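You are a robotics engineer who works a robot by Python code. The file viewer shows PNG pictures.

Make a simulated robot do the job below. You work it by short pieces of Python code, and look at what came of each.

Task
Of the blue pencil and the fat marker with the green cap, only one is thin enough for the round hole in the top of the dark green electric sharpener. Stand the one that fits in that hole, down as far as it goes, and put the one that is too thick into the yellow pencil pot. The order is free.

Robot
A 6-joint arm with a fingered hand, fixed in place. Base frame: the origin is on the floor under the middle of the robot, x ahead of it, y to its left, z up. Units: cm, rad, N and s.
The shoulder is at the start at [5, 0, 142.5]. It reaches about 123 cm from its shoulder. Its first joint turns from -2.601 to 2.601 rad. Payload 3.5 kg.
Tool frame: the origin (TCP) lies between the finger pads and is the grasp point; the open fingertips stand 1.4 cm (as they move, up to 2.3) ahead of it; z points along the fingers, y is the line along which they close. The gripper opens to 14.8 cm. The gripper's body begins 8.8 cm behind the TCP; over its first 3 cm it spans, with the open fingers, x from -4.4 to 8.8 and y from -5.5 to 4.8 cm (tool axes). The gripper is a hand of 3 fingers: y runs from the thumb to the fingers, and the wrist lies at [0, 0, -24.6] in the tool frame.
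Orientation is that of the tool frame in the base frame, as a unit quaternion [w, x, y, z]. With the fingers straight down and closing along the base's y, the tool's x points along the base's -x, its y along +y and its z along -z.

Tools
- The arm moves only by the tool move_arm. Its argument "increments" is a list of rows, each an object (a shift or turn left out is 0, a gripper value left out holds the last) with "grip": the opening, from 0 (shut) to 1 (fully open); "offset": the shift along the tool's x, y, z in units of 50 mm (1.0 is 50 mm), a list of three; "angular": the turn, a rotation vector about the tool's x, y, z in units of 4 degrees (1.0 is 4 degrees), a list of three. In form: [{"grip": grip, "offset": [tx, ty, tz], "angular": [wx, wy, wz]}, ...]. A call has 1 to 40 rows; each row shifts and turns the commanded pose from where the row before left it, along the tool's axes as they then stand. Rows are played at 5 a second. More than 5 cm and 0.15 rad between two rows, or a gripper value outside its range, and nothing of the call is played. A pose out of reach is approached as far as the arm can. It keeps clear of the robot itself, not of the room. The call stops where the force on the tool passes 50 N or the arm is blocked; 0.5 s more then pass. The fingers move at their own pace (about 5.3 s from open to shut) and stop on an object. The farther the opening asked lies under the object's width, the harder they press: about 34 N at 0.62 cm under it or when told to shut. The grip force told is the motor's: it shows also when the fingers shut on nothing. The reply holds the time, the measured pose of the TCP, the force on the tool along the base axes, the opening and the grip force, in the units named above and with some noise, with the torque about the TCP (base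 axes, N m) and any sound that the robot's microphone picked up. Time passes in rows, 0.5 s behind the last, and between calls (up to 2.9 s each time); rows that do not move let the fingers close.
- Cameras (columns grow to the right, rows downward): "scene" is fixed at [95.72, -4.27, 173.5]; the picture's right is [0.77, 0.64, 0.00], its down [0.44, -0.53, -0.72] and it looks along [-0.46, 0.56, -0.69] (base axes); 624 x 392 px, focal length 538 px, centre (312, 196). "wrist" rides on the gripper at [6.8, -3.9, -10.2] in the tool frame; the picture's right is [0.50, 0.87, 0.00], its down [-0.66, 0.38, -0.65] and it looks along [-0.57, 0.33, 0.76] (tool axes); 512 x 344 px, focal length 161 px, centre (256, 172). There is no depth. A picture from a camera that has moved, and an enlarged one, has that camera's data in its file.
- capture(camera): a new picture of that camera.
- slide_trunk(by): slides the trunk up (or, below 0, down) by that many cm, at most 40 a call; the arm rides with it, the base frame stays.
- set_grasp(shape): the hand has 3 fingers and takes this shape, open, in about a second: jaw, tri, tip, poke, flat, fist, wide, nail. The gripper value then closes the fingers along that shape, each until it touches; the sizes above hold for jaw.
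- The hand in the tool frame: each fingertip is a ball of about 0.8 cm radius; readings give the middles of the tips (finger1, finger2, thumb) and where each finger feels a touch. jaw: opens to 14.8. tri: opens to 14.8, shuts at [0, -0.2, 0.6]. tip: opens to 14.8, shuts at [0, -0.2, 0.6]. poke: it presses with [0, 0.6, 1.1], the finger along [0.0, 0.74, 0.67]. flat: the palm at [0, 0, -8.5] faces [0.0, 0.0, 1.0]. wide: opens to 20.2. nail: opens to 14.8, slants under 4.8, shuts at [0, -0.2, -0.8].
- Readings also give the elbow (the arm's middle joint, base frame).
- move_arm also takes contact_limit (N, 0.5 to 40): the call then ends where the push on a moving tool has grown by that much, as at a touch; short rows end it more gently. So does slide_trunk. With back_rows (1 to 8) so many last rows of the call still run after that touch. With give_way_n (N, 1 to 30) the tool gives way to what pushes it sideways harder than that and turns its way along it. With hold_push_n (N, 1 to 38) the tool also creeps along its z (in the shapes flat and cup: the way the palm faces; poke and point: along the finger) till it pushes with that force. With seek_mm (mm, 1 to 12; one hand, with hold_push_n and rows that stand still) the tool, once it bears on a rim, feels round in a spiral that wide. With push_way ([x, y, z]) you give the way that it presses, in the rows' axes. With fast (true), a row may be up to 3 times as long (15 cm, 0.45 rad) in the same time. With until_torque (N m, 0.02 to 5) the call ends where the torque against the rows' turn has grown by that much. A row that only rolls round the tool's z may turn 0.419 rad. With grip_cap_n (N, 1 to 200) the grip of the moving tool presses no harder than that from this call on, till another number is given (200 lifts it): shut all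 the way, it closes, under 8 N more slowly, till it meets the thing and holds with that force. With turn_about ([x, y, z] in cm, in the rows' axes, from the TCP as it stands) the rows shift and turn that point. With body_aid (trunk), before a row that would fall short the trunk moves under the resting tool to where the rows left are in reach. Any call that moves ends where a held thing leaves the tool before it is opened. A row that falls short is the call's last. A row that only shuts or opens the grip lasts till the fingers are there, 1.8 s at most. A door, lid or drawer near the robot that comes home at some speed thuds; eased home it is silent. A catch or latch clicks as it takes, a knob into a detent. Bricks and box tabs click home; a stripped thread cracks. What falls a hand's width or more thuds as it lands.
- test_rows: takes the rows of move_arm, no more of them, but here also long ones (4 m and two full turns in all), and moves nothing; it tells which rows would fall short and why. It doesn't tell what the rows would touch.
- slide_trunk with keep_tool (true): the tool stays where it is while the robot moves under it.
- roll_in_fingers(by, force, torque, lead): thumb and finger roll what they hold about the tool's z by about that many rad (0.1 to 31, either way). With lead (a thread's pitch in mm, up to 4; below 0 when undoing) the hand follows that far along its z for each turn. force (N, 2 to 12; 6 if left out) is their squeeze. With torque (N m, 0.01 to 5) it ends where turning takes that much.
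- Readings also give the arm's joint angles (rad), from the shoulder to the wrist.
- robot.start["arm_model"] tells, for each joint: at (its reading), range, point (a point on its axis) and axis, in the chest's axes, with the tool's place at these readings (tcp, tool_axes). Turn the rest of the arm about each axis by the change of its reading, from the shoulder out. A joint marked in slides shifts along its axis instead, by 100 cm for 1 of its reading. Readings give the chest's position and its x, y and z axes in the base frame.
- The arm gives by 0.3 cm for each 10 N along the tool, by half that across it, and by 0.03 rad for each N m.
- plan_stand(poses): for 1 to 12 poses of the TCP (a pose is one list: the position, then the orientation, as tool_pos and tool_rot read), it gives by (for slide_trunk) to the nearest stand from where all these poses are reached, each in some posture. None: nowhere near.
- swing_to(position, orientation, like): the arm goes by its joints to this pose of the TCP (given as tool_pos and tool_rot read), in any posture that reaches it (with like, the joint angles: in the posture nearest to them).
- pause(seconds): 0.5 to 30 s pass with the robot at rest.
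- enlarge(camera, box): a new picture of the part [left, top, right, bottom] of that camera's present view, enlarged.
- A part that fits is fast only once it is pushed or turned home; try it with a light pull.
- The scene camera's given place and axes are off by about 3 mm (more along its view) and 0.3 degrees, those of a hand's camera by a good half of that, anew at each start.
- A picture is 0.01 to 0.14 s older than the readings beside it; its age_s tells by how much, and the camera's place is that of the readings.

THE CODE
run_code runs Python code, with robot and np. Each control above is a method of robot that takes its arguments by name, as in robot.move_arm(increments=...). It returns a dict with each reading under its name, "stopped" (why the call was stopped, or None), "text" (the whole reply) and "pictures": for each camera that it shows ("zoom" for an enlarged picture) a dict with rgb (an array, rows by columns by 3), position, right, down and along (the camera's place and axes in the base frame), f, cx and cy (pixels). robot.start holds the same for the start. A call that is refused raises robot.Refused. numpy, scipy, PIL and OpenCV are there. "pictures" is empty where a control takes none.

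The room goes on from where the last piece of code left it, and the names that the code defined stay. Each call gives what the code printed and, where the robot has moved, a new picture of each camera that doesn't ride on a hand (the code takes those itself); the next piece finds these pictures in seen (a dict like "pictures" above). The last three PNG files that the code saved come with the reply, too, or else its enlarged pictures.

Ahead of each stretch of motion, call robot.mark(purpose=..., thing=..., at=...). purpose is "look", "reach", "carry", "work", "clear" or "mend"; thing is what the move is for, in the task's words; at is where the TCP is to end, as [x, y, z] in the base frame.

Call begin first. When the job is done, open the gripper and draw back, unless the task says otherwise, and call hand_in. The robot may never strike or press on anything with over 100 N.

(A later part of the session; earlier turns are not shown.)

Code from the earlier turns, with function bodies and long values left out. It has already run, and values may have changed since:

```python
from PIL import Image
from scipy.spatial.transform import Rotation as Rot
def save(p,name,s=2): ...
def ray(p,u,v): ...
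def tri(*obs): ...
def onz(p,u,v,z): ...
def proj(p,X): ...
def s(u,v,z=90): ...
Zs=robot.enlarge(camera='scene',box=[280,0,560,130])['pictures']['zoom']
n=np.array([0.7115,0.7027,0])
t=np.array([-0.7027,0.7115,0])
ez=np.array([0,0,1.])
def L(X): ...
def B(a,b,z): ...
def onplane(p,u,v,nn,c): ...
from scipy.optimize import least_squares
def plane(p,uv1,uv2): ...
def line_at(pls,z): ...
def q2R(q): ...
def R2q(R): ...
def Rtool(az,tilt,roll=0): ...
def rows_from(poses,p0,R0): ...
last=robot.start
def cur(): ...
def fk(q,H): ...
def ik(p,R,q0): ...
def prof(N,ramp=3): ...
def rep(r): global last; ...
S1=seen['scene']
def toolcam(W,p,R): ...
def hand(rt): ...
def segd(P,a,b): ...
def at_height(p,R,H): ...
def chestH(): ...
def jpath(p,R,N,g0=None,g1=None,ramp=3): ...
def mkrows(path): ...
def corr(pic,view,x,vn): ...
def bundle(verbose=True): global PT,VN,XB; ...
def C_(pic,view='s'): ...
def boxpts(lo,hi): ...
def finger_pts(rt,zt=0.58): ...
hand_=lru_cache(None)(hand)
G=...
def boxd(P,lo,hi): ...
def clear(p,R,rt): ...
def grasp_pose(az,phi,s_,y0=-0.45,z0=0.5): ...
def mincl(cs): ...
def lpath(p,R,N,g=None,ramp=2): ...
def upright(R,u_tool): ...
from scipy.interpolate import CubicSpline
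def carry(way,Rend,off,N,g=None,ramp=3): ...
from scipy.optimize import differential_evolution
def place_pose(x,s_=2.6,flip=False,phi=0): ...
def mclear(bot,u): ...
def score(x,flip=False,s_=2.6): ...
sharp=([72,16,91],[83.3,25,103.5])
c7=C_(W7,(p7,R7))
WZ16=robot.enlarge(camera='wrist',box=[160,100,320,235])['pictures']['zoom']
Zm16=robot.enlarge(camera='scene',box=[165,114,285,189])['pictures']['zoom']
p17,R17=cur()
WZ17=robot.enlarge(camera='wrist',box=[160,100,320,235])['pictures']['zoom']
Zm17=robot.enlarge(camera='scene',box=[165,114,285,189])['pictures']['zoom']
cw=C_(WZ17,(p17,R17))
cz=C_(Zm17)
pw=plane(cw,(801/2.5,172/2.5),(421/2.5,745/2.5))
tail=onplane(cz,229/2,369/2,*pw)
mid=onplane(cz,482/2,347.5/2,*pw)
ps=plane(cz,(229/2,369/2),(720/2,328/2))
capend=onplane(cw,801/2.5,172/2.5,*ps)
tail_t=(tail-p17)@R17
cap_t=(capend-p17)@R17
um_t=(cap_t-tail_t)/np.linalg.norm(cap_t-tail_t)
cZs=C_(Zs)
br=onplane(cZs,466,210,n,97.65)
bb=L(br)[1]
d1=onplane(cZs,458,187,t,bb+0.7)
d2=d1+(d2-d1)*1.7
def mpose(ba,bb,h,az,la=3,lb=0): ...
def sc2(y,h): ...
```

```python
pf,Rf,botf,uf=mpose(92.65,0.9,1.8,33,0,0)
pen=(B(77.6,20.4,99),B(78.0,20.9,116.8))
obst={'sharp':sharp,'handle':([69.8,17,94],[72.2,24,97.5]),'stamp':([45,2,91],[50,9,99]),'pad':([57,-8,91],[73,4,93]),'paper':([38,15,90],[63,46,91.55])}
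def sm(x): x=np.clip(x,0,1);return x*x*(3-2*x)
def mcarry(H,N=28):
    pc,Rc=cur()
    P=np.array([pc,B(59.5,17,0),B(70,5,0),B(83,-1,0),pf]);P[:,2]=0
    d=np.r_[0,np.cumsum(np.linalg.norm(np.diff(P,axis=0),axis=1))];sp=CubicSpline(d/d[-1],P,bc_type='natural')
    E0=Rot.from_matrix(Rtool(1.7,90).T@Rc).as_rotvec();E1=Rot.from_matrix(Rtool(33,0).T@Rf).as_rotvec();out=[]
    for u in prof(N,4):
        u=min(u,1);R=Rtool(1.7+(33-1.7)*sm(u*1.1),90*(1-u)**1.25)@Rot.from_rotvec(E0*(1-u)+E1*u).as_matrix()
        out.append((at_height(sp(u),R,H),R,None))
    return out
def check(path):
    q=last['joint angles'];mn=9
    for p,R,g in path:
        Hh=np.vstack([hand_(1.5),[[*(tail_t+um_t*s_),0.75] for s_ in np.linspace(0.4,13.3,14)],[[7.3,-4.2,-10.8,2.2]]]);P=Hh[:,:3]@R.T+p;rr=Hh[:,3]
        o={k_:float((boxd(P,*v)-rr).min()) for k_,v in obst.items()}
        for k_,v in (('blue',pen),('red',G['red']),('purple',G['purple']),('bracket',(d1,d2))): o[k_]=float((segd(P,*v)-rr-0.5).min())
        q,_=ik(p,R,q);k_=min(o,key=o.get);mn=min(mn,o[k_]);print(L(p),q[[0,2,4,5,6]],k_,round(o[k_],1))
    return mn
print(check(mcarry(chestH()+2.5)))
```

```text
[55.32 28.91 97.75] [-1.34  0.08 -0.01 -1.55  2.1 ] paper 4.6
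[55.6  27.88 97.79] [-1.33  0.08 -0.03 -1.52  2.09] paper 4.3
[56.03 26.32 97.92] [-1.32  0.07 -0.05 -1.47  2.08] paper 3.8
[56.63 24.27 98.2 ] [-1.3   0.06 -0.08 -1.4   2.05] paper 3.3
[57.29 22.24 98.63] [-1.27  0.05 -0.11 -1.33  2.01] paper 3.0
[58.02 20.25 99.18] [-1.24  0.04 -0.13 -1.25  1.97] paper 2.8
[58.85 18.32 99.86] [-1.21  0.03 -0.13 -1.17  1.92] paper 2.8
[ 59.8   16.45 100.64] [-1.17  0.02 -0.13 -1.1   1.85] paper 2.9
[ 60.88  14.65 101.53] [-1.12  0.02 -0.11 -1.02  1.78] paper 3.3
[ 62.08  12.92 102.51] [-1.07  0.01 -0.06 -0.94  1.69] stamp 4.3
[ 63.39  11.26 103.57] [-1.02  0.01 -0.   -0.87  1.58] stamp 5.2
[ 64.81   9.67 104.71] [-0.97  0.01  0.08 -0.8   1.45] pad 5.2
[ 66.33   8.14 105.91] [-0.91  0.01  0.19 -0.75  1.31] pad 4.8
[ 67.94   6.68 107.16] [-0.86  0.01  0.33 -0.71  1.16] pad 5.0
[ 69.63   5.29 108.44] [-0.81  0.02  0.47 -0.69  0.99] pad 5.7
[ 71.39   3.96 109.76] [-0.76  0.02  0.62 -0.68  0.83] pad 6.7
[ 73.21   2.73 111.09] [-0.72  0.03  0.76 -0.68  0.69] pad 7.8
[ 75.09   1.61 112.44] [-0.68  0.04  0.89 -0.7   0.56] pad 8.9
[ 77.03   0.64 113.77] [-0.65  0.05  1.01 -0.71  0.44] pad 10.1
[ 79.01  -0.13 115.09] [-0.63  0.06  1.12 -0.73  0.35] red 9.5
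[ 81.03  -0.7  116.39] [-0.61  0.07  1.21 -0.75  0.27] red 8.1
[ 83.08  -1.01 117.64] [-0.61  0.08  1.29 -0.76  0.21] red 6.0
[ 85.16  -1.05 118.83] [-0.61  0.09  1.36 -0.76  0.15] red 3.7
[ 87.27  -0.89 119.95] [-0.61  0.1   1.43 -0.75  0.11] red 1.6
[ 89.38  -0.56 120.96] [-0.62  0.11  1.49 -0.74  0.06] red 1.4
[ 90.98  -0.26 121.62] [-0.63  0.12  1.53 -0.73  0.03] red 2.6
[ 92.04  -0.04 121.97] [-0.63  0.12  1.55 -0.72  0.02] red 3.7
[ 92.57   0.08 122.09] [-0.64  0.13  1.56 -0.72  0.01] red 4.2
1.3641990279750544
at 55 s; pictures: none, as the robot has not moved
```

```python
import inspect
def mcarry(H,N=28):
    pc,Rc=cur()
    P=np.array([pc,B(60.5,17,0),B(71.5,6,0),B(84,1.3,0),pf]);P[:,2]=0
    d=np.r_[0,np.cumsum(np.linalg.norm(np.diff(P,axis=0),axis=1))];sp=CubicSpline(d/d[-1],P,bc_type='natural')
    E0=Rot.from_matrix(Rtool(1.7,90).T@Rc).as_rotvec();E1=Rot.from_matrix(Rtool(33,0).T@Rf).as_rotvec();out=[]
    for u in prof(N,4):
        u=min(u,1);R=Rtool(1.7+(33-1.7)*sm(u),90*(1-u)**1.35)@Rot.from_rotvec(E0*(1-u)+E1*u).as_matrix()
        out.append((at_height(sp(u),R,H),R,None))
    return out
if check(mcarry(chestH()+2.5))>2.2:
    robot.mark(purpose='carry',thing='fat marker with the green cap',at=pf.tolist())
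    rep(robot.slide_trunk(by=2.5))
    rows=mkrows(mcarry(chestH()));tr=robot.test_rows(increments=rows)['text'];print(tr)
    if 'every row' in tr and last['stopped'] is None and last['width']>1.8:
        rep(robot.move_arm(increments=rows))
    p18,R18=cur();st18=last
    W18=robot.capture(camera='wrist')['pictures']['wrist'];save(W18,'w2.png',2.5)
    WZ18=robot.enlarge(camera='wrist',box=[110,110,380,300])['pictures']['zoom'];save(WZ18,'a.png',2.5)
    Zh18=robot.enlarge(camera='scene',box=[350,85,510,225])['pictures']['zoom'];save(Zh18,'zh.png',2)
```

```text
[55.35 28.95 97.76] [-1.34  0.08 -0.01 -1.55  2.1 ] paper 4.6
[55.69 27.98 97.8 ] [-1.33  0.08 -0.03 -1.51  2.1 ] paper 4.2
[56.21 26.52 97.94] [-1.32  0.07 -0.06 -1.46  2.08] paper 3.7
[56.91 24.6  98.28] [-1.3   0.06 -0.09 -1.39  2.06] paper 3.2
[57.67 22.69 98.76] [-1.28  0.05 -0.12 -1.31  2.03] paper 2.9
[58.49 20.82 99.39] [-1.25  0.04 -0.14 -1.23  1.99] paper 2.8
[ 59.38  18.99 100.15] [-1.22  0.03 -0.16 -1.15  1.95] paper 2.8
[ 60.38  17.2  101.02] [-1.18  0.02 -0.16 -1.07  1.9 ] paper 3.0
[ 61.49  15.48 102.  ] [-1.14  0.02 -0.14 -0.99  1.83] paper 3.3
[ 62.71  13.82 103.08] [-1.1   0.01 -0.11 -0.91  1.75] paper 4.2
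[ 64.03  12.24 104.23] [-1.05  0.01 -0.06 -0.83  1.66] paper 5.6
[ 65.45  10.74 105.45] [-1.    0.01  0.02 -0.76  1.54] sharp 6.4
[ 66.97   9.33 106.72] [-0.95  0.01  0.13 -0.69  1.41] pad 6.1
[ 68.56   8.02 108.02] [-0.9   0.01  0.25 -0.64  1.26] pad 6.1
[ 70.24   6.81 109.36] [-0.85  0.02  0.4  -0.61  1.1 ] pad 6.6
[ 71.98   5.71 110.7 ] [-0.81  0.02  0.56 -0.59  0.93] pad 7.5
[ 73.79   4.74 112.05] [-0.77  0.03  0.71 -0.59  0.77] pad 8.6
[ 75.65   3.87 113.38] [-0.74  0.04  0.86 -0.59  0.62] pad 9.7
[ 77.56   3.11 114.69] [-0.71  0.05  1.   -0.61  0.49] pad 11.0
[ 79.5    2.45 115.96] [-0.69  0.06  1.11 -0.63  0.38] red 10.1
[ 81.48   1.88 117.18] [-0.67  0.07  1.22 -0.65  0.29] red 8.3
[ 83.47   1.41 118.34] [-0.66  0.08  1.31 -0.67  0.21] red 6.2
[ 85.48   1.02 119.42] [-0.65  0.09  1.38 -0.69  0.15] red 4.1
[ 87.5    0.7  120.39] [-0.64  0.1   1.45 -0.7   0.09] red 2.5
[ 89.53   0.43 121.24] [-0.64  0.11  1.5  -0.71  0.05] red 2.3
[ 91.05   0.25 121.76] [-0.64  0.12  1.54 -0.72  0.03] red 3.1
[ 92.07   0.13 122.02] [-0.64  0.12  1.55 -0.72  0.02] red 3.8
[ 92.57   0.08 122.09] [-0.64  0.13  1.56 -0.72  0.01] red 4.2
stopped: None
clock: 56.0
tool_pos: [18.66, 59.8, 97.63]
tool_rot: [-0.001, 0.92, 0.393, -0.001]
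wrist_force: [-0.5, -0.5, 0.3]
wrist_torque: [-0.04, 0.01, -0.01]
width: 1.95
finger_force: 6.7
shape: jaw
fingertips: [[0.78, 0.76, 0.26], [-0.65, 0.7, 0.23], [0.02, -1.81, 0.52]]
touch: [[0.69, 0.23, 0.49], [-0.68, 0.22, 0.52], [-0.04, -1.27, 0.63]]
joint angles: [-1.346, 0.0, 0.087, 0.087, 0.005, -1.571, 2.108]
elbow: [16.64, 49.98, 122.48]
trunk travel left (down, up): [-73.8, 23.2]
chest position: [-0.05, 0.03, 122.42]
chest axes: [[1.0, 0.0, 0.0001], [0.0, 1.0, -0.0002], [-0.0001, 0.0002, 1.0]]
L tcp [55.3  29.44 97.63] x [ 1.    0.03 -0.  ] z [-0.  0. -1.]
max step 2.46 0.083
every row is in reach
fingertips at the last pose, as now bent (base frame): [[66.5, 65.3, 122.8], [66.5, 65.3, 121.3], [64.0, 66.0, 122.0]]
stopped: None
clock: 62.1
tool_pos: [65.8, 65.17, 121.93]
tool_rot: [-0.442, 0.555, 0.443, 0.547]
wrist_force: [0.2, -0.3, 0.1]
wrist_torque: [0.02, 0.0, 0.01]
width: 1.95
finger_force: 7.5
shape: jaw
fingertips: [[0.78, 0.76, 0.26], [-0.65, 0.7, 0.23], [0.02, -1.81, 0.52]]
touch: [[0.73, 0.26, 0.47], [-0.76, 0.26, 0.49], [-0.02, -1.32, 0.6]]
joint angles: [-0.639, 0.0, 0.126, 0.126, 1.555, -0.714, 0.017]
elbow: [52.22, 35.36, 122.3]
joints allow a turn about the tool's z of: [2.967, -2.967]
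trunk travel left (down, up): [-73.8, 23.2]
chest position: [-0.05, 0.05, 122.33]
chest axes: [[1.0, 0.0, 0.0], [0.0, 1.0, -0.0001], [0.0, 0.0001, 1.0]]
L tcp [ 92.61   0.13 121.93] x [0.01 0.   1.  ] z [ 0.84  0.54 -0.01]
at 62 s; pictures: scene, w2.png, a.png, zh.png
```

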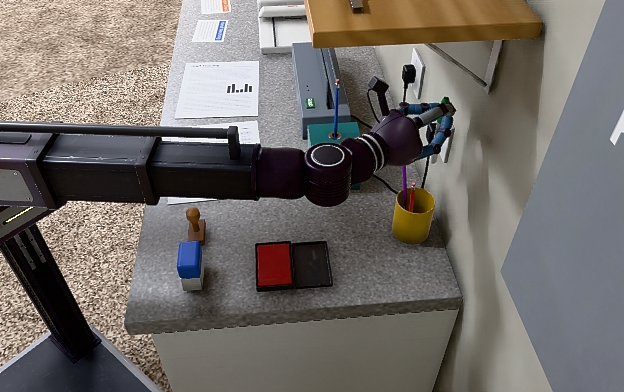

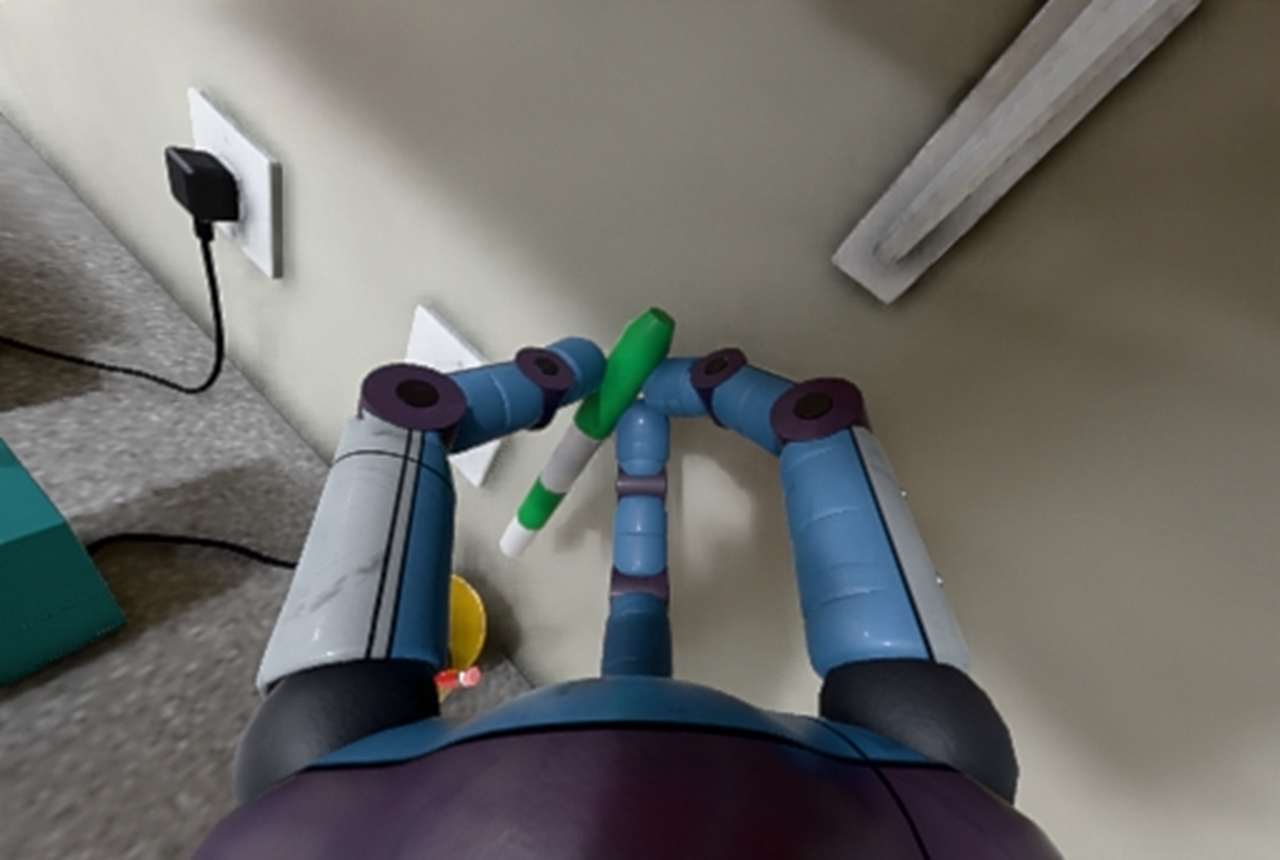

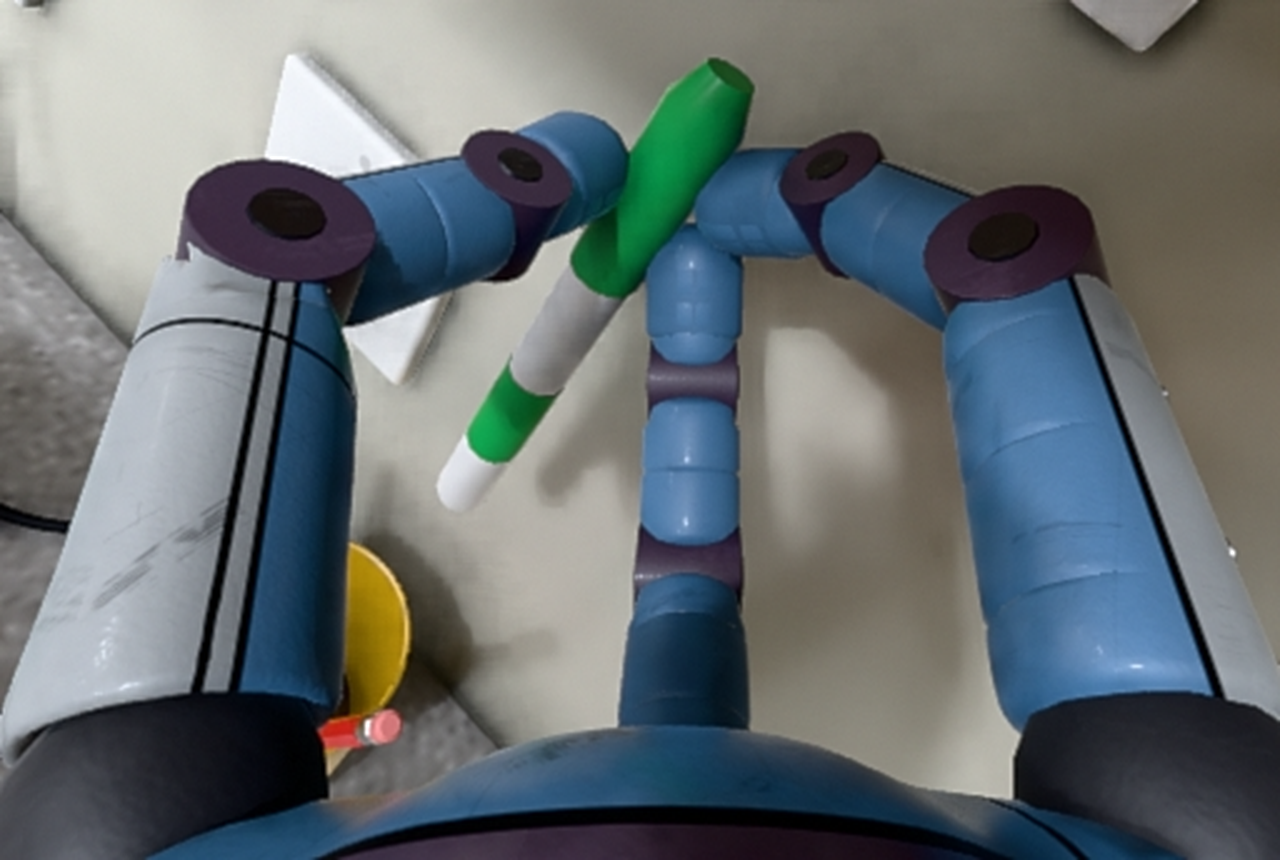

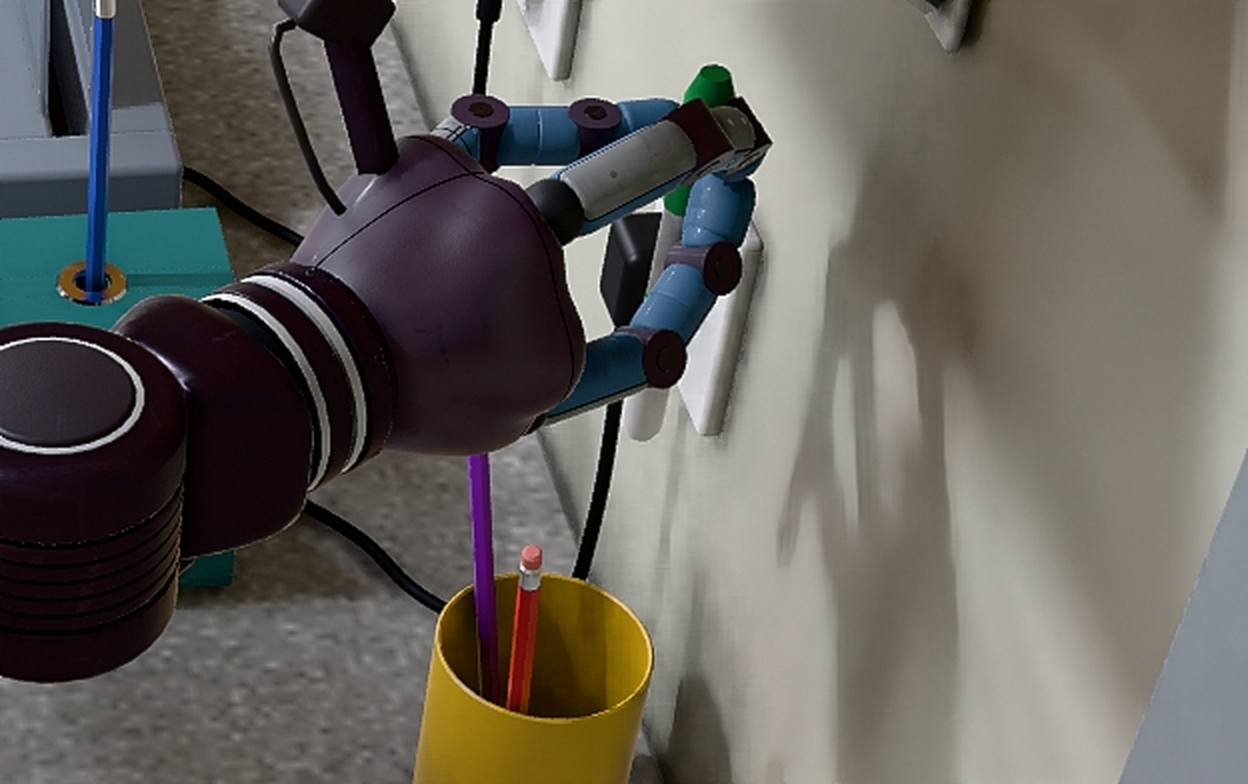

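```python
cw=C_(WZ18,(p18,R18));cz=C_(Zh18)
print('tail',L(tri((cw,457/2.5,492/2.5),(cz,642/2,429/2))[0]),L(p18+R18@tail_t),'red',proj(cw,PT['red'])*2.5)
for z in (110,108,106,105,104.5,104,103.5): print(z,mincl([clear(np.r_[p18[:2],z],R18,rt) for rt in (1.1,1.8,2.5)]))
Image.fromarray(S1['rgb'][190:300,150:240]).resize((810,990),Image.BICUBIC).save('a.png')
Zb=robot.enlarge(camera='scene',box=[0,100,360,300])['pictures']['zoom'];save(Zb,'b.png',2)
Image.fromarray(S1['rgb'][70:230,0:300]).resize((1200,640),Image.BICUBIC).save('c.png')
```

```text
tail [ 92.84   0.97 111.27] [ 92.66   0.99 111.1 ] red [385.17 721.63]
110 {'red': 1.21, 'purple': 3.19, 'wall': 3.05, 'pot': 5.28, 'plug': 6.29, 'sock': 5.52}
108 {'red': 1.3, 'purple': 2.74, 'wall': 3.05, 'pot': 3.62, 'plug': 6.31, 'sock': 5.52}
106 {'red': 1.31, 'purple': 2.34, 'wall': 3.05, 'pot': 1.89, 'plug': 6.69, 'sock': 5.52}
105 {'red': 1.08, 'purple': 2.15, 'wall': 3.05, 'pot': 1.06, 'plug': 7.06, 'sock': 5.57}
104.5 {'red': 1.09, 'purple': 2.05, 'wall': 3.05, 'pot': 0.71, 'plug': 7.29, 'sock': 5.65}
104 {'red': 1.15, 'purple': 1.96, 'wall': 3.05, 'pot': 0.44, 'plug': 7.54, 'sock': 5.77}
103.5 {'red': 1.08, 'purple': 1.86, 'wall': 3.05, 'pot': 0.13, 'plug': 7.82, 'sock': 5.92}
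at 62 s; pictures: a.png, b.png, c.png
```

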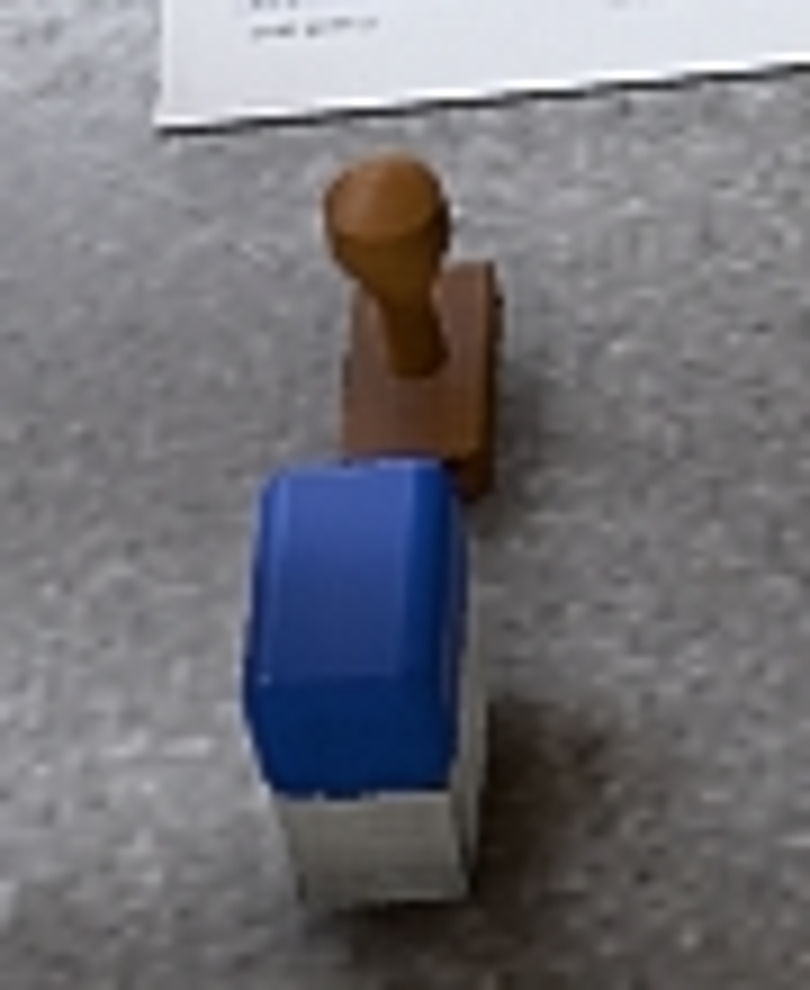

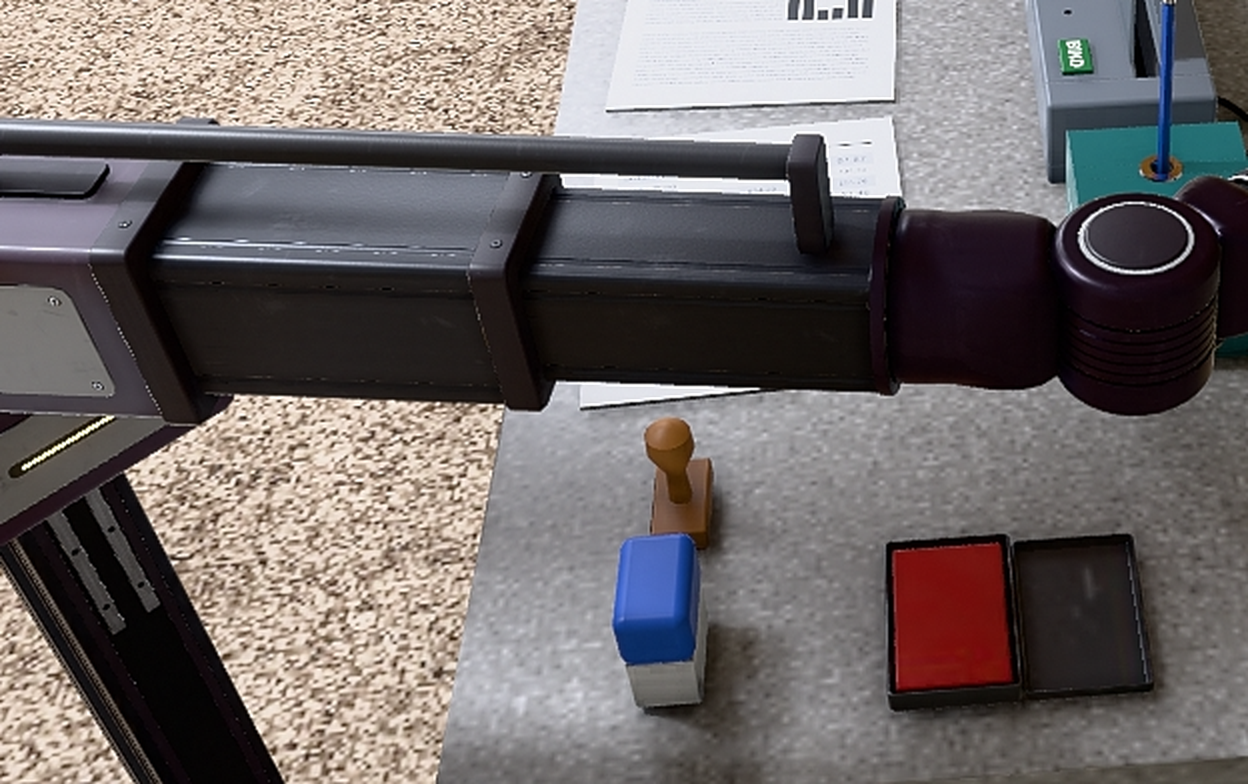

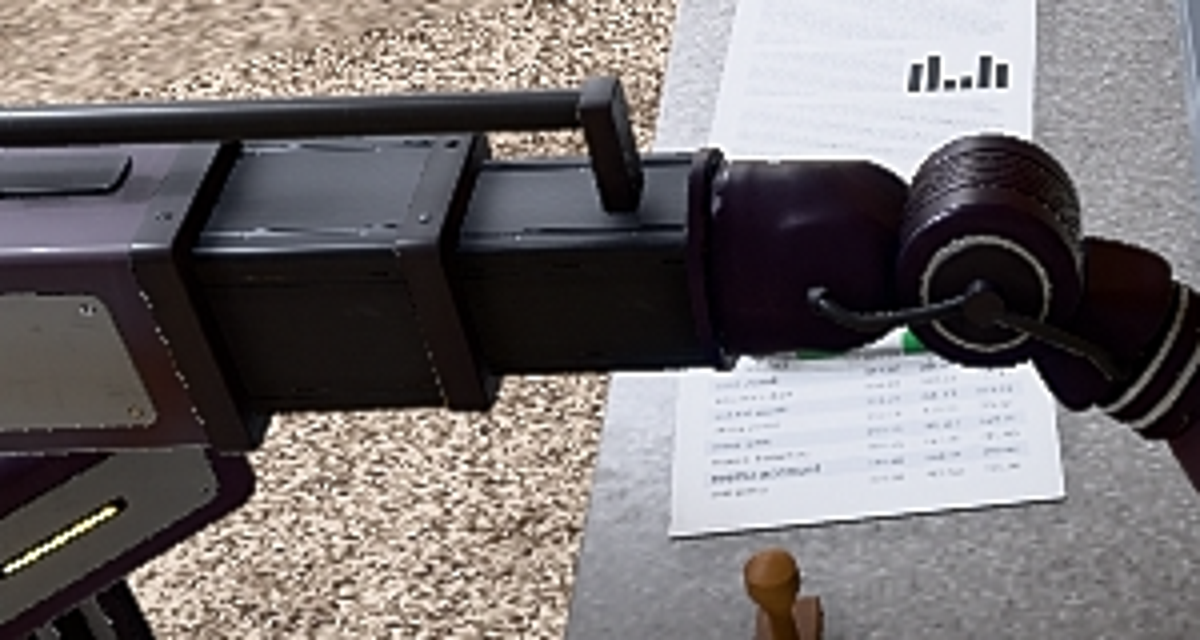

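```python
cb=C_(Zb)
b0=onz(cb,668/2,706/2,91);print('stamp base front',L(b0),'back',L(onz(cb,707/2,628/2,91)))
print('stamp top',L(onplane(cb,652/2,622/2,t,L(b0)[1])))
sh=np.array([5,0,chestH()]);wr=p18-24.57*R18[:,2];bd=(wr-sh)/np.linalg.norm(wr-sh);bn=np.cross(ez,bd)
def sec(uvs):
    def f(x):
        w_,h_=x;r=[]
        for (u,v),(sw,sh_) in zip(uvs,[(1,1),(-1,1),(-1,-1)]):
            r.append(onplane(cb,u/2,v/2,bn,sh@bn+sw*w_)[2]-sh[2]-sh_*h_)
        return r
    x=least_squares(f,[3,4]).x;return x,L(onplane(cb,uvs[2][0]/2,uvs[2][1]/2,bn,sh@bn-x[0]))
print('inner',sec([(700,192),(700,284),(700,385)]),'collar',sec([(540,170),(488,276),(525,410)]))
print([L(sh+bd*s_) for s_ in (40,45,50)])
```

```text
stamp base front [47.71 -8.25 91.  ] back [49.52 -3.05 91.  ]
stamp top [48.   -8.25 98.17]
inner (array([2.67, 2.98]), array([ 53.8 , -13.33, 119.5 ])) collar (array([3.44, 3.69]), array([ 46.34, -13.05, 118.44]))
[array([ 43.16,  -9.13, 122.17]), array([ 48.11,  -9.83, 122.17]), array([ 53.06, -10.53, 122.17])]
at 62 s; pictures: none, as the robot has not moved
```

```python
robot.mark(purpose='carry',thing='fat marker with the green cap',at=[p18[0],p18[1],104.2])
rep(robot.slide_trunk(by=-14))
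p19,R19=cur();st19=last
WZ19=robot.enlarge(camera='wrist',box=[110,110,380,300])['pictures']['zoom'];save(WZ19,'a.png',2.5)
Zh19=robot.enlarge(camera='scene',box=[340,125,490,250])['pictures']['zoom'];save(Zh19,'zh.png',2)
print(proj(C_(WZ19,(p19,R19)),PT['red'])*2.5)
```

```text
stopped: None
clock: 64.1
tool_pos: [65.91, 65.19, 108.04]
tool_rot: [-0.441, 0.556, 0.444, 0.547]
wrist_force: [0.3, -0.7, 0.4]
wrist_torque: [-0.03, 0.0, 0.01]
width: 1.95
finger_force: 7.2
shape: jaw
fingertips: [[0.78, 0.76, 0.26], [-0.65, 0.7, 0.23], [0.02, -1.81, 0.52]]
touch: [[0.68, 0.2, 0.45], [-0.75, 0.17, 0.48], [0.04, -1.3, 0.59]]
joint angles: [-0.639, 0.0, 0.126, 0.126, 1.55, -0.714, 0.021]
elbow: [52.47, 35.19, 108.2]
trunk travel left (down, up): [-59.8, 37.2]
chest position: [-0.0, -0.04, 108.32]
chest axes: [[1.0, 0.0, 0.0], [0.0, 1.0, -0.0002], [0.0, 0.0002, 1.0]]
L tcp [ 92.7    0.07 108.04] x [0.01 0.   1.  ] z [ 0.84  0.54 -0.01]
[673.57 386.27]
at 64 s; pictures: scene, a.png, zh.png
```

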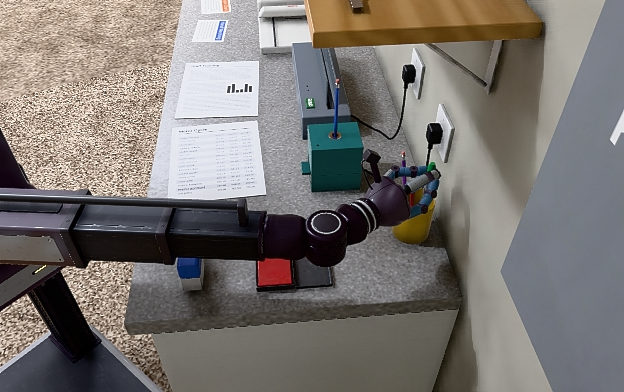

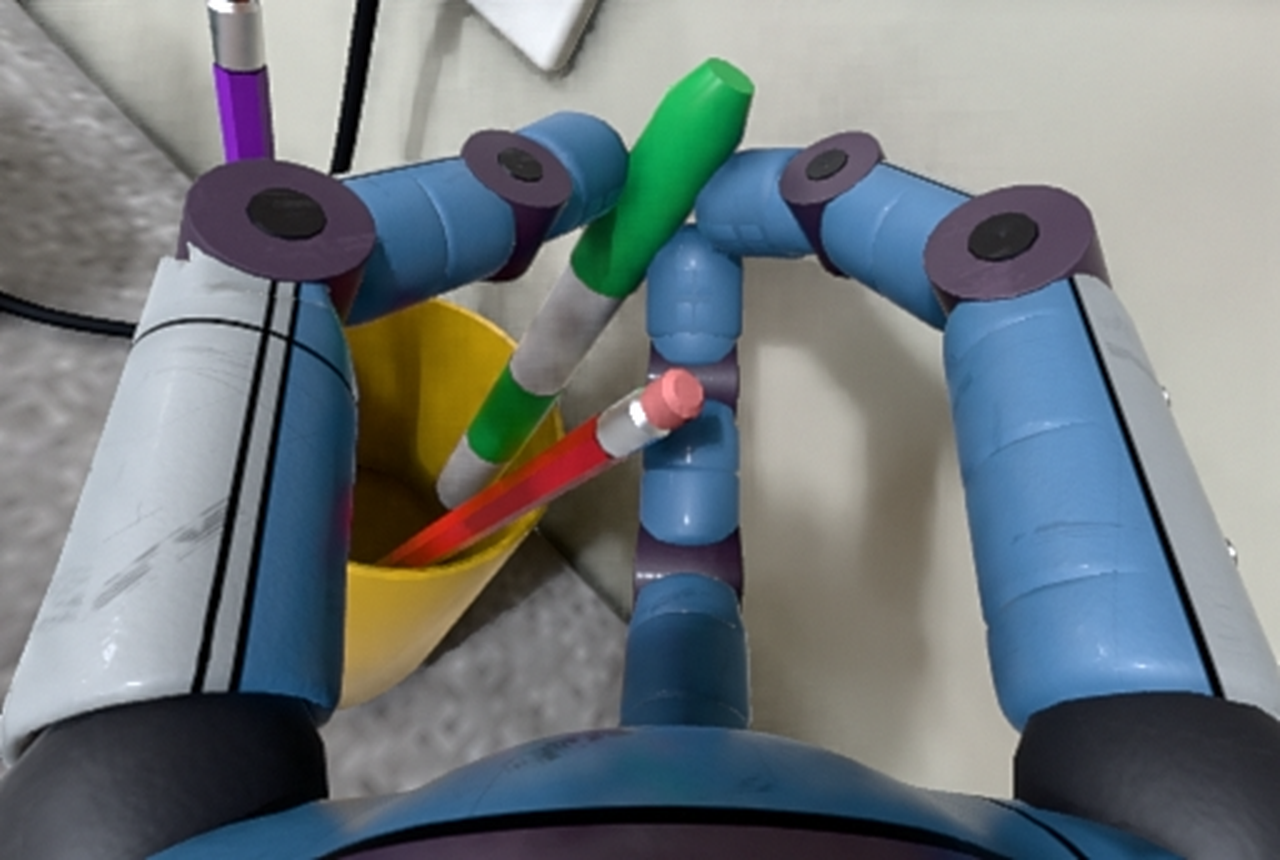

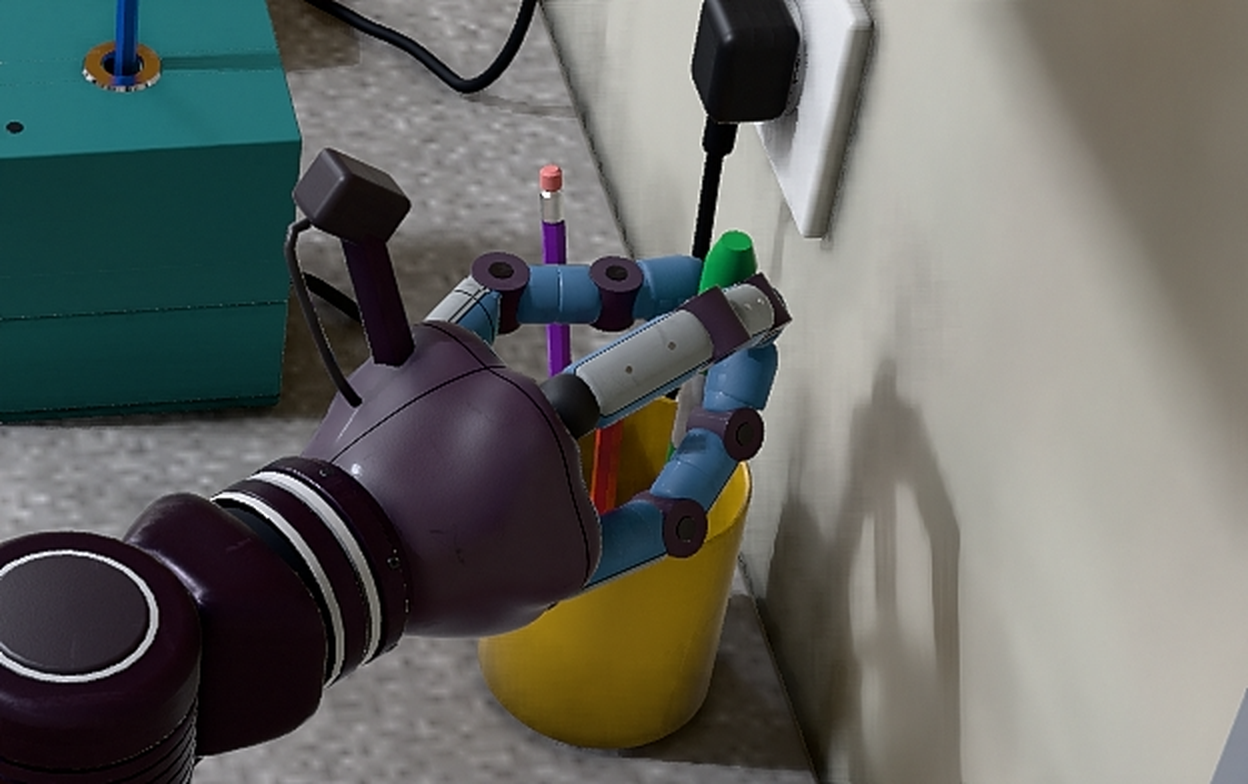

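```python
rep(robot.slide_trunk(by=-4.1,contact_limit=2.5))
robot.mark(purpose='clear',thing='fat marker with the green cap',at=[p18[0],p18[1],118])
rep(robot.move_arm(increments=[{'grip':0.22},{},{}]))
p20,R20=cur()
WZ20=robot.enlarge(camera='wrist',box=[110,90,380,280])['pictures']['zoom'];save(WZ20,'a.png',2.5)
Zh20=robot.enlarge(camera='scene',box=[340,125,490,250])['pictures']['zoom'];save(Zh20,'zh.png',2)
```

```text
stopped: None
clock: 67.2
tool_pos: [65.76, 65.21, 103.96]
tool_rot: [-0.44, 0.557, 0.444, 0.546]
wrist_force: [-0.7, 0.2, -0.3]
wrist_torque: [0.02, -0.01, -0.04]
width: 1.95
finger_force: 6.7
shape: jaw
fingertips: [[0.78, 0.76, 0.26], [-0.65, 0.7, 0.23], [0.02, -1.81, 0.52]]
touch: [[0.68, 0.21, 0.49], [-0.71, 0.19, 0.46], [-0.06, -1.27, 0.65]]
joint angles: [-0.639, 0.0, 0.126, 0.126, 1.55, -0.714, 0.021]
elbow: [52.22, 35.11, 104.54]
trunk travel left (down, up): [-55.7, 41.3]
chest position: [0.03, 0.03, 104.4]
chest axes: [[1.0, 0.0, 0.0], [0.0, 1.0, -0.0002], [0.0, 0.0002, 1.0]]
L tcp [ 92.61   0.19 103.96] x [0.02 0.   1.  ] z [ 0.84  0.54 -0.02]
stopped: None
clock: 68.5
tool_pos: [65.76, 65.21, 103.96]
tool_rot: [-0.441, 0.557, 0.444, 0.546]
wrist_force: [0.0, -0.3, -0.6]
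mean force: [0.0, -0.12, -0.09]
wrist_torque: [0.0, -0.03, 0.01]
width: 3.45
finger_force: 0.1
shape: jaw
fingertips: [[2.04, 1.22, 0.6], [-2.17, 1.26, 0.62], [-0.04, -2.46, 0.59]]
joint angles: [-0.639, 0.0, 0.126, 0.126, 1.55, -0.714, 0.023]
elbow: [52.22, 35.11, 104.54]
joints allow a turn about the tool's z of: [2.967, -2.967]
trunk travel left (down, up): [-55.7, 41.3]
chest position: [0.03, 0.02, 104.4]
chest axes: [[1.0, 0.0, 0.0], [0.0, 1.0, -0.0001], [0.0, 0.0001, 1.0]]
L tcp [ 92.61   0.19 103.96] x [0.02 0.   1.  ] z [ 0.84  0.54 -0.01]
at 69 s; pictures: scene, a.png, zh.png
```

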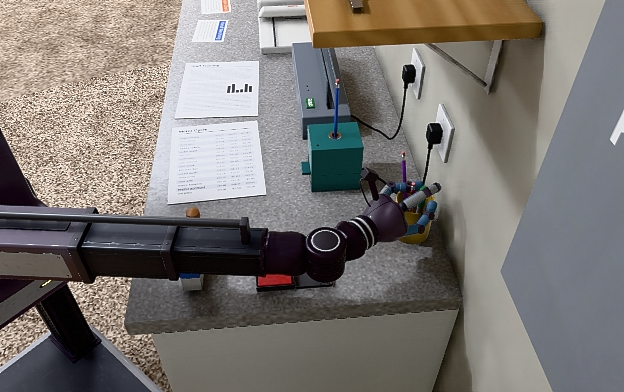

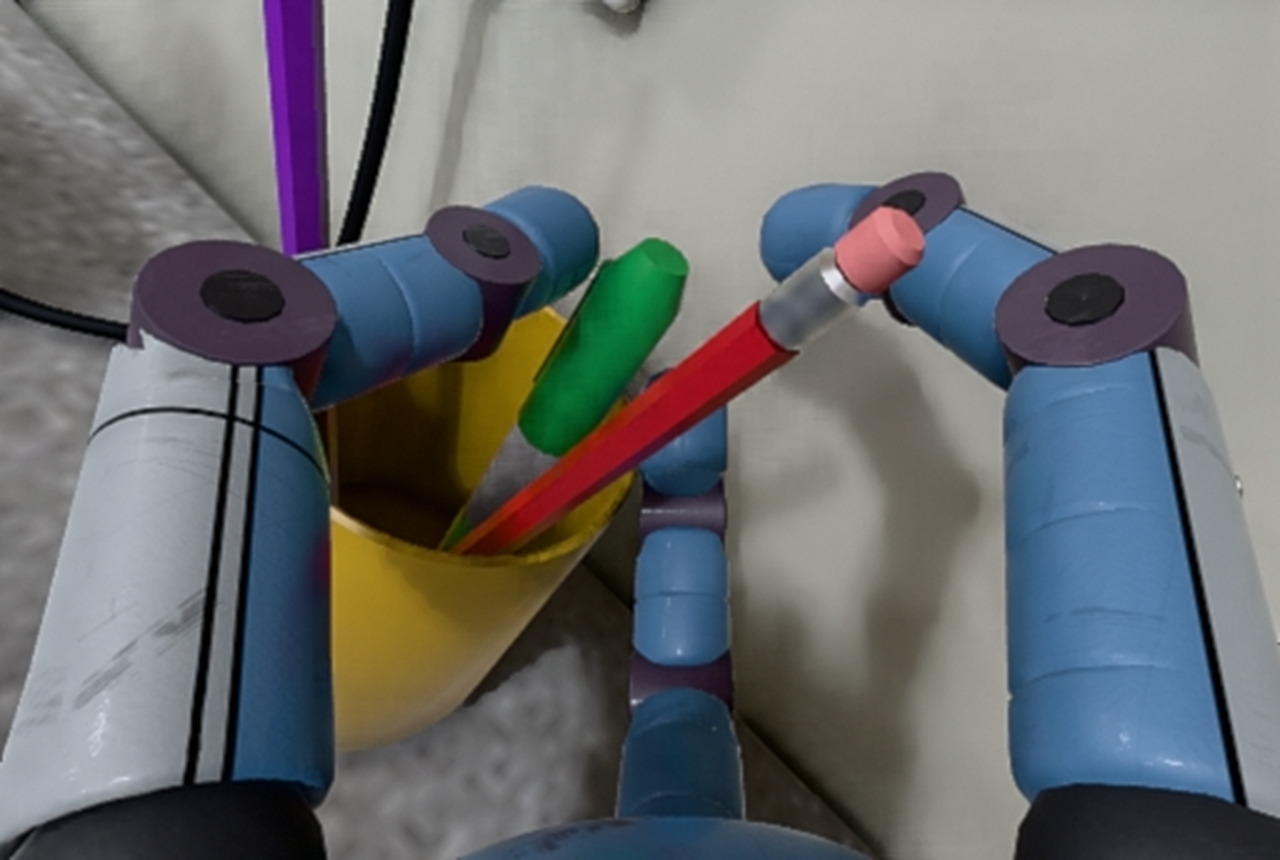

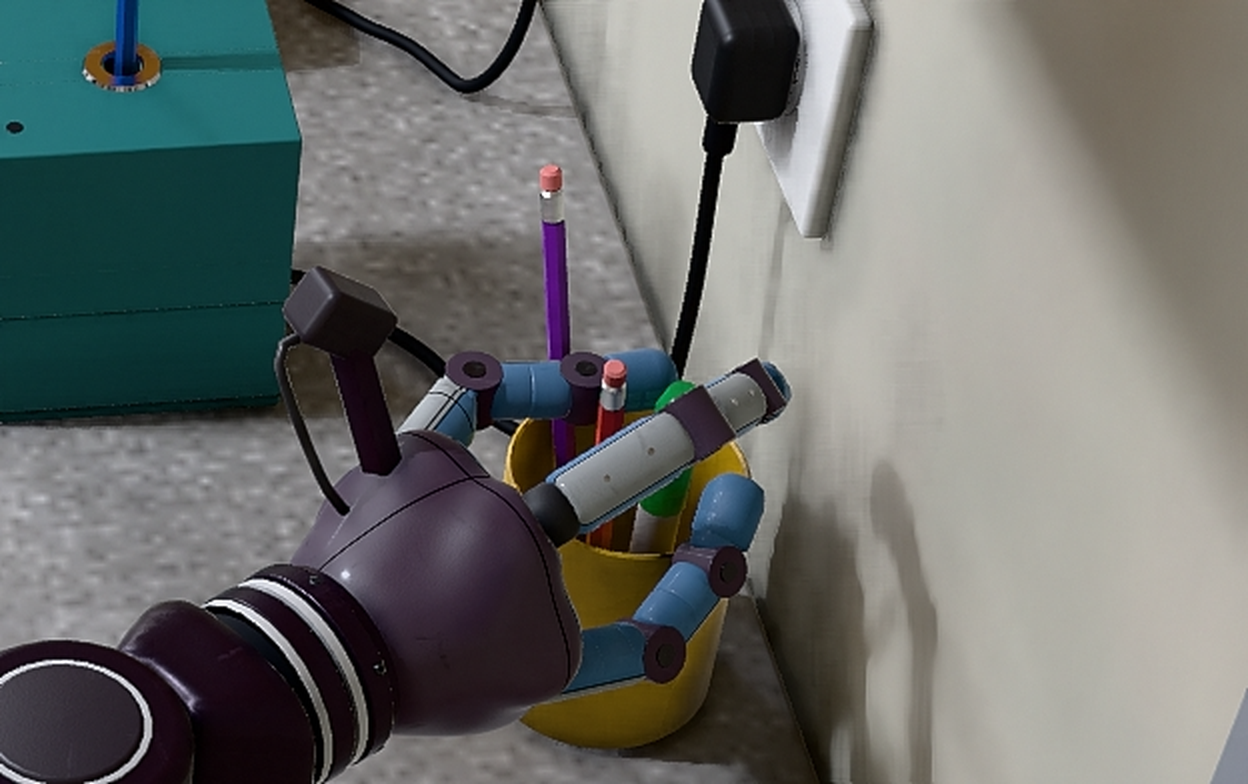

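```python
X,e=tri((C_(WZ20,(p20,R20)),663/2.5,258/2.5),(C_(Zh20),683/2,390/2));print(L(X),e,(X-p20)@R20)
Hh=hand_(2.5);cl=min((segd(Hh[:,:3]@R20.T+p20+dz*ez,X-0.9*ez,B(92.6,1,92))-Hh[:,3]-0.75).min() for dz in np.arange(0,8,0.3));print('marker clearance',cl)
if cl>0:
    pend=B(70,-6,117)
    robot.mark(purpose='clear',thing='fat marker with the green cap',at=pend.tolist())
    rep(robot.slide_trunk(by=13))
    path=lpath(pend,Rtool(22,2),14,None,3)
    path=[(p,R,0.22+0.78*float(np.clip((i-3)/10,0,1))) for i,(p,R,g) in enumerate(path)]
    rows=mkrows(path);tr=robot.test_rows(increments=rows)['text'];print(tr)
    if 'every row' in tr: rep(robot.move_arm(increments=rows))
    save(robot.enlarge(camera='scene',box=[280,65,480,250])['pictures']['zoom'],'zh.png',2)
    save(robot.enlarge(camera='scene',box=[375,148,479,213])['pictures']['zoom'],'a.png',2)
    save(robot.enlarge(camera='scene',box=[270,55,420,155])['pictures']['zoom'],'b.png',2)
```

```text
[ 92.13   0.93 105.06] [0.05, 0.05] [ 1.09 -0.9  -0.02]
marker clearance 0.1625198655607094
stopped: None
clock: 70.5
tool_pos: [65.7, 65.17, 116.79]
tool_rot: [-0.441, 0.556, 0.444, 0.546]
wrist_force: [-0.2, -0.9, 0.0]
wrist_torque: [0.0, 0.01, -0.02]
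width: 3.45
finger_force: 0.1
shape: jaw
fingertips: [[2.04, 1.22, 0.6], [-2.17, 1.26, 0.62], [-0.04, -2.46, 0.59]]
joint angles: [-0.639, 0.0, 0.126, 0.126, 1.548, -0.714, 0.023]
elbow: [52.26, 35.56, 117.54]
trunk travel left (down, up): [-68.7, 28.3]
chest position: [0.02, -0.01, 117.33]
chest axes: [[1.0, 0.0, 0.0], [0.0, 1.0, -0.0001], [0.0, 0.0001, 1.0]]
L tcp [ 92.54   0.2  116.79] x [0.01 0.   1.  ] z [ 0.84  0.54 -0.01]
max step 1.95 0.016
every row is in reach
fingertips at the last pose, as now bent (base frame): [[55.5, 45.0, 118.4], [55.5, 44.9, 114.3], [52.0, 46.4, 116.3]]
stopped: None
clock: 73.8
tool_pos: [54.13, 44.99, 116.32]
tool_rot: [-0.382, 0.601, 0.396, 0.58]
wrist_force: [0.7, 0.3, -0.3]
wrist_torque: [0.04, 0.01, -0.02]
width: 13.3
finger_force: 0.0
shape: jaw
fingertips: [[6.93, 4.04, 0.57], [-6.88, 4.0, 0.61], [0.0, -7.83, 0.62]]
joint angles: [-0.515, 0.0, 0.007, 0.007, 1.515, -0.651, 0.045]
elbow: [36.01, 17.24, 117.47]
joints allow a turn about the tool's z of: [2.967, -2.967]
trunk travel left (down, up): [-68.7, 28.3]
chest position: [0.03, -0.01, 117.31]
chest axes: [[1.0, 0.0, 0.0], [0.0, 1.0, -0.0001], [0.0, 0.0001, 1.0]]
L tcp [ 70.13  -6.03 116.32] x [0.03 0.01 1.  ] z [ 0.93  0.38 -0.04]
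at 74 s; pictures: scene, zh.png, a.png, b.png
```

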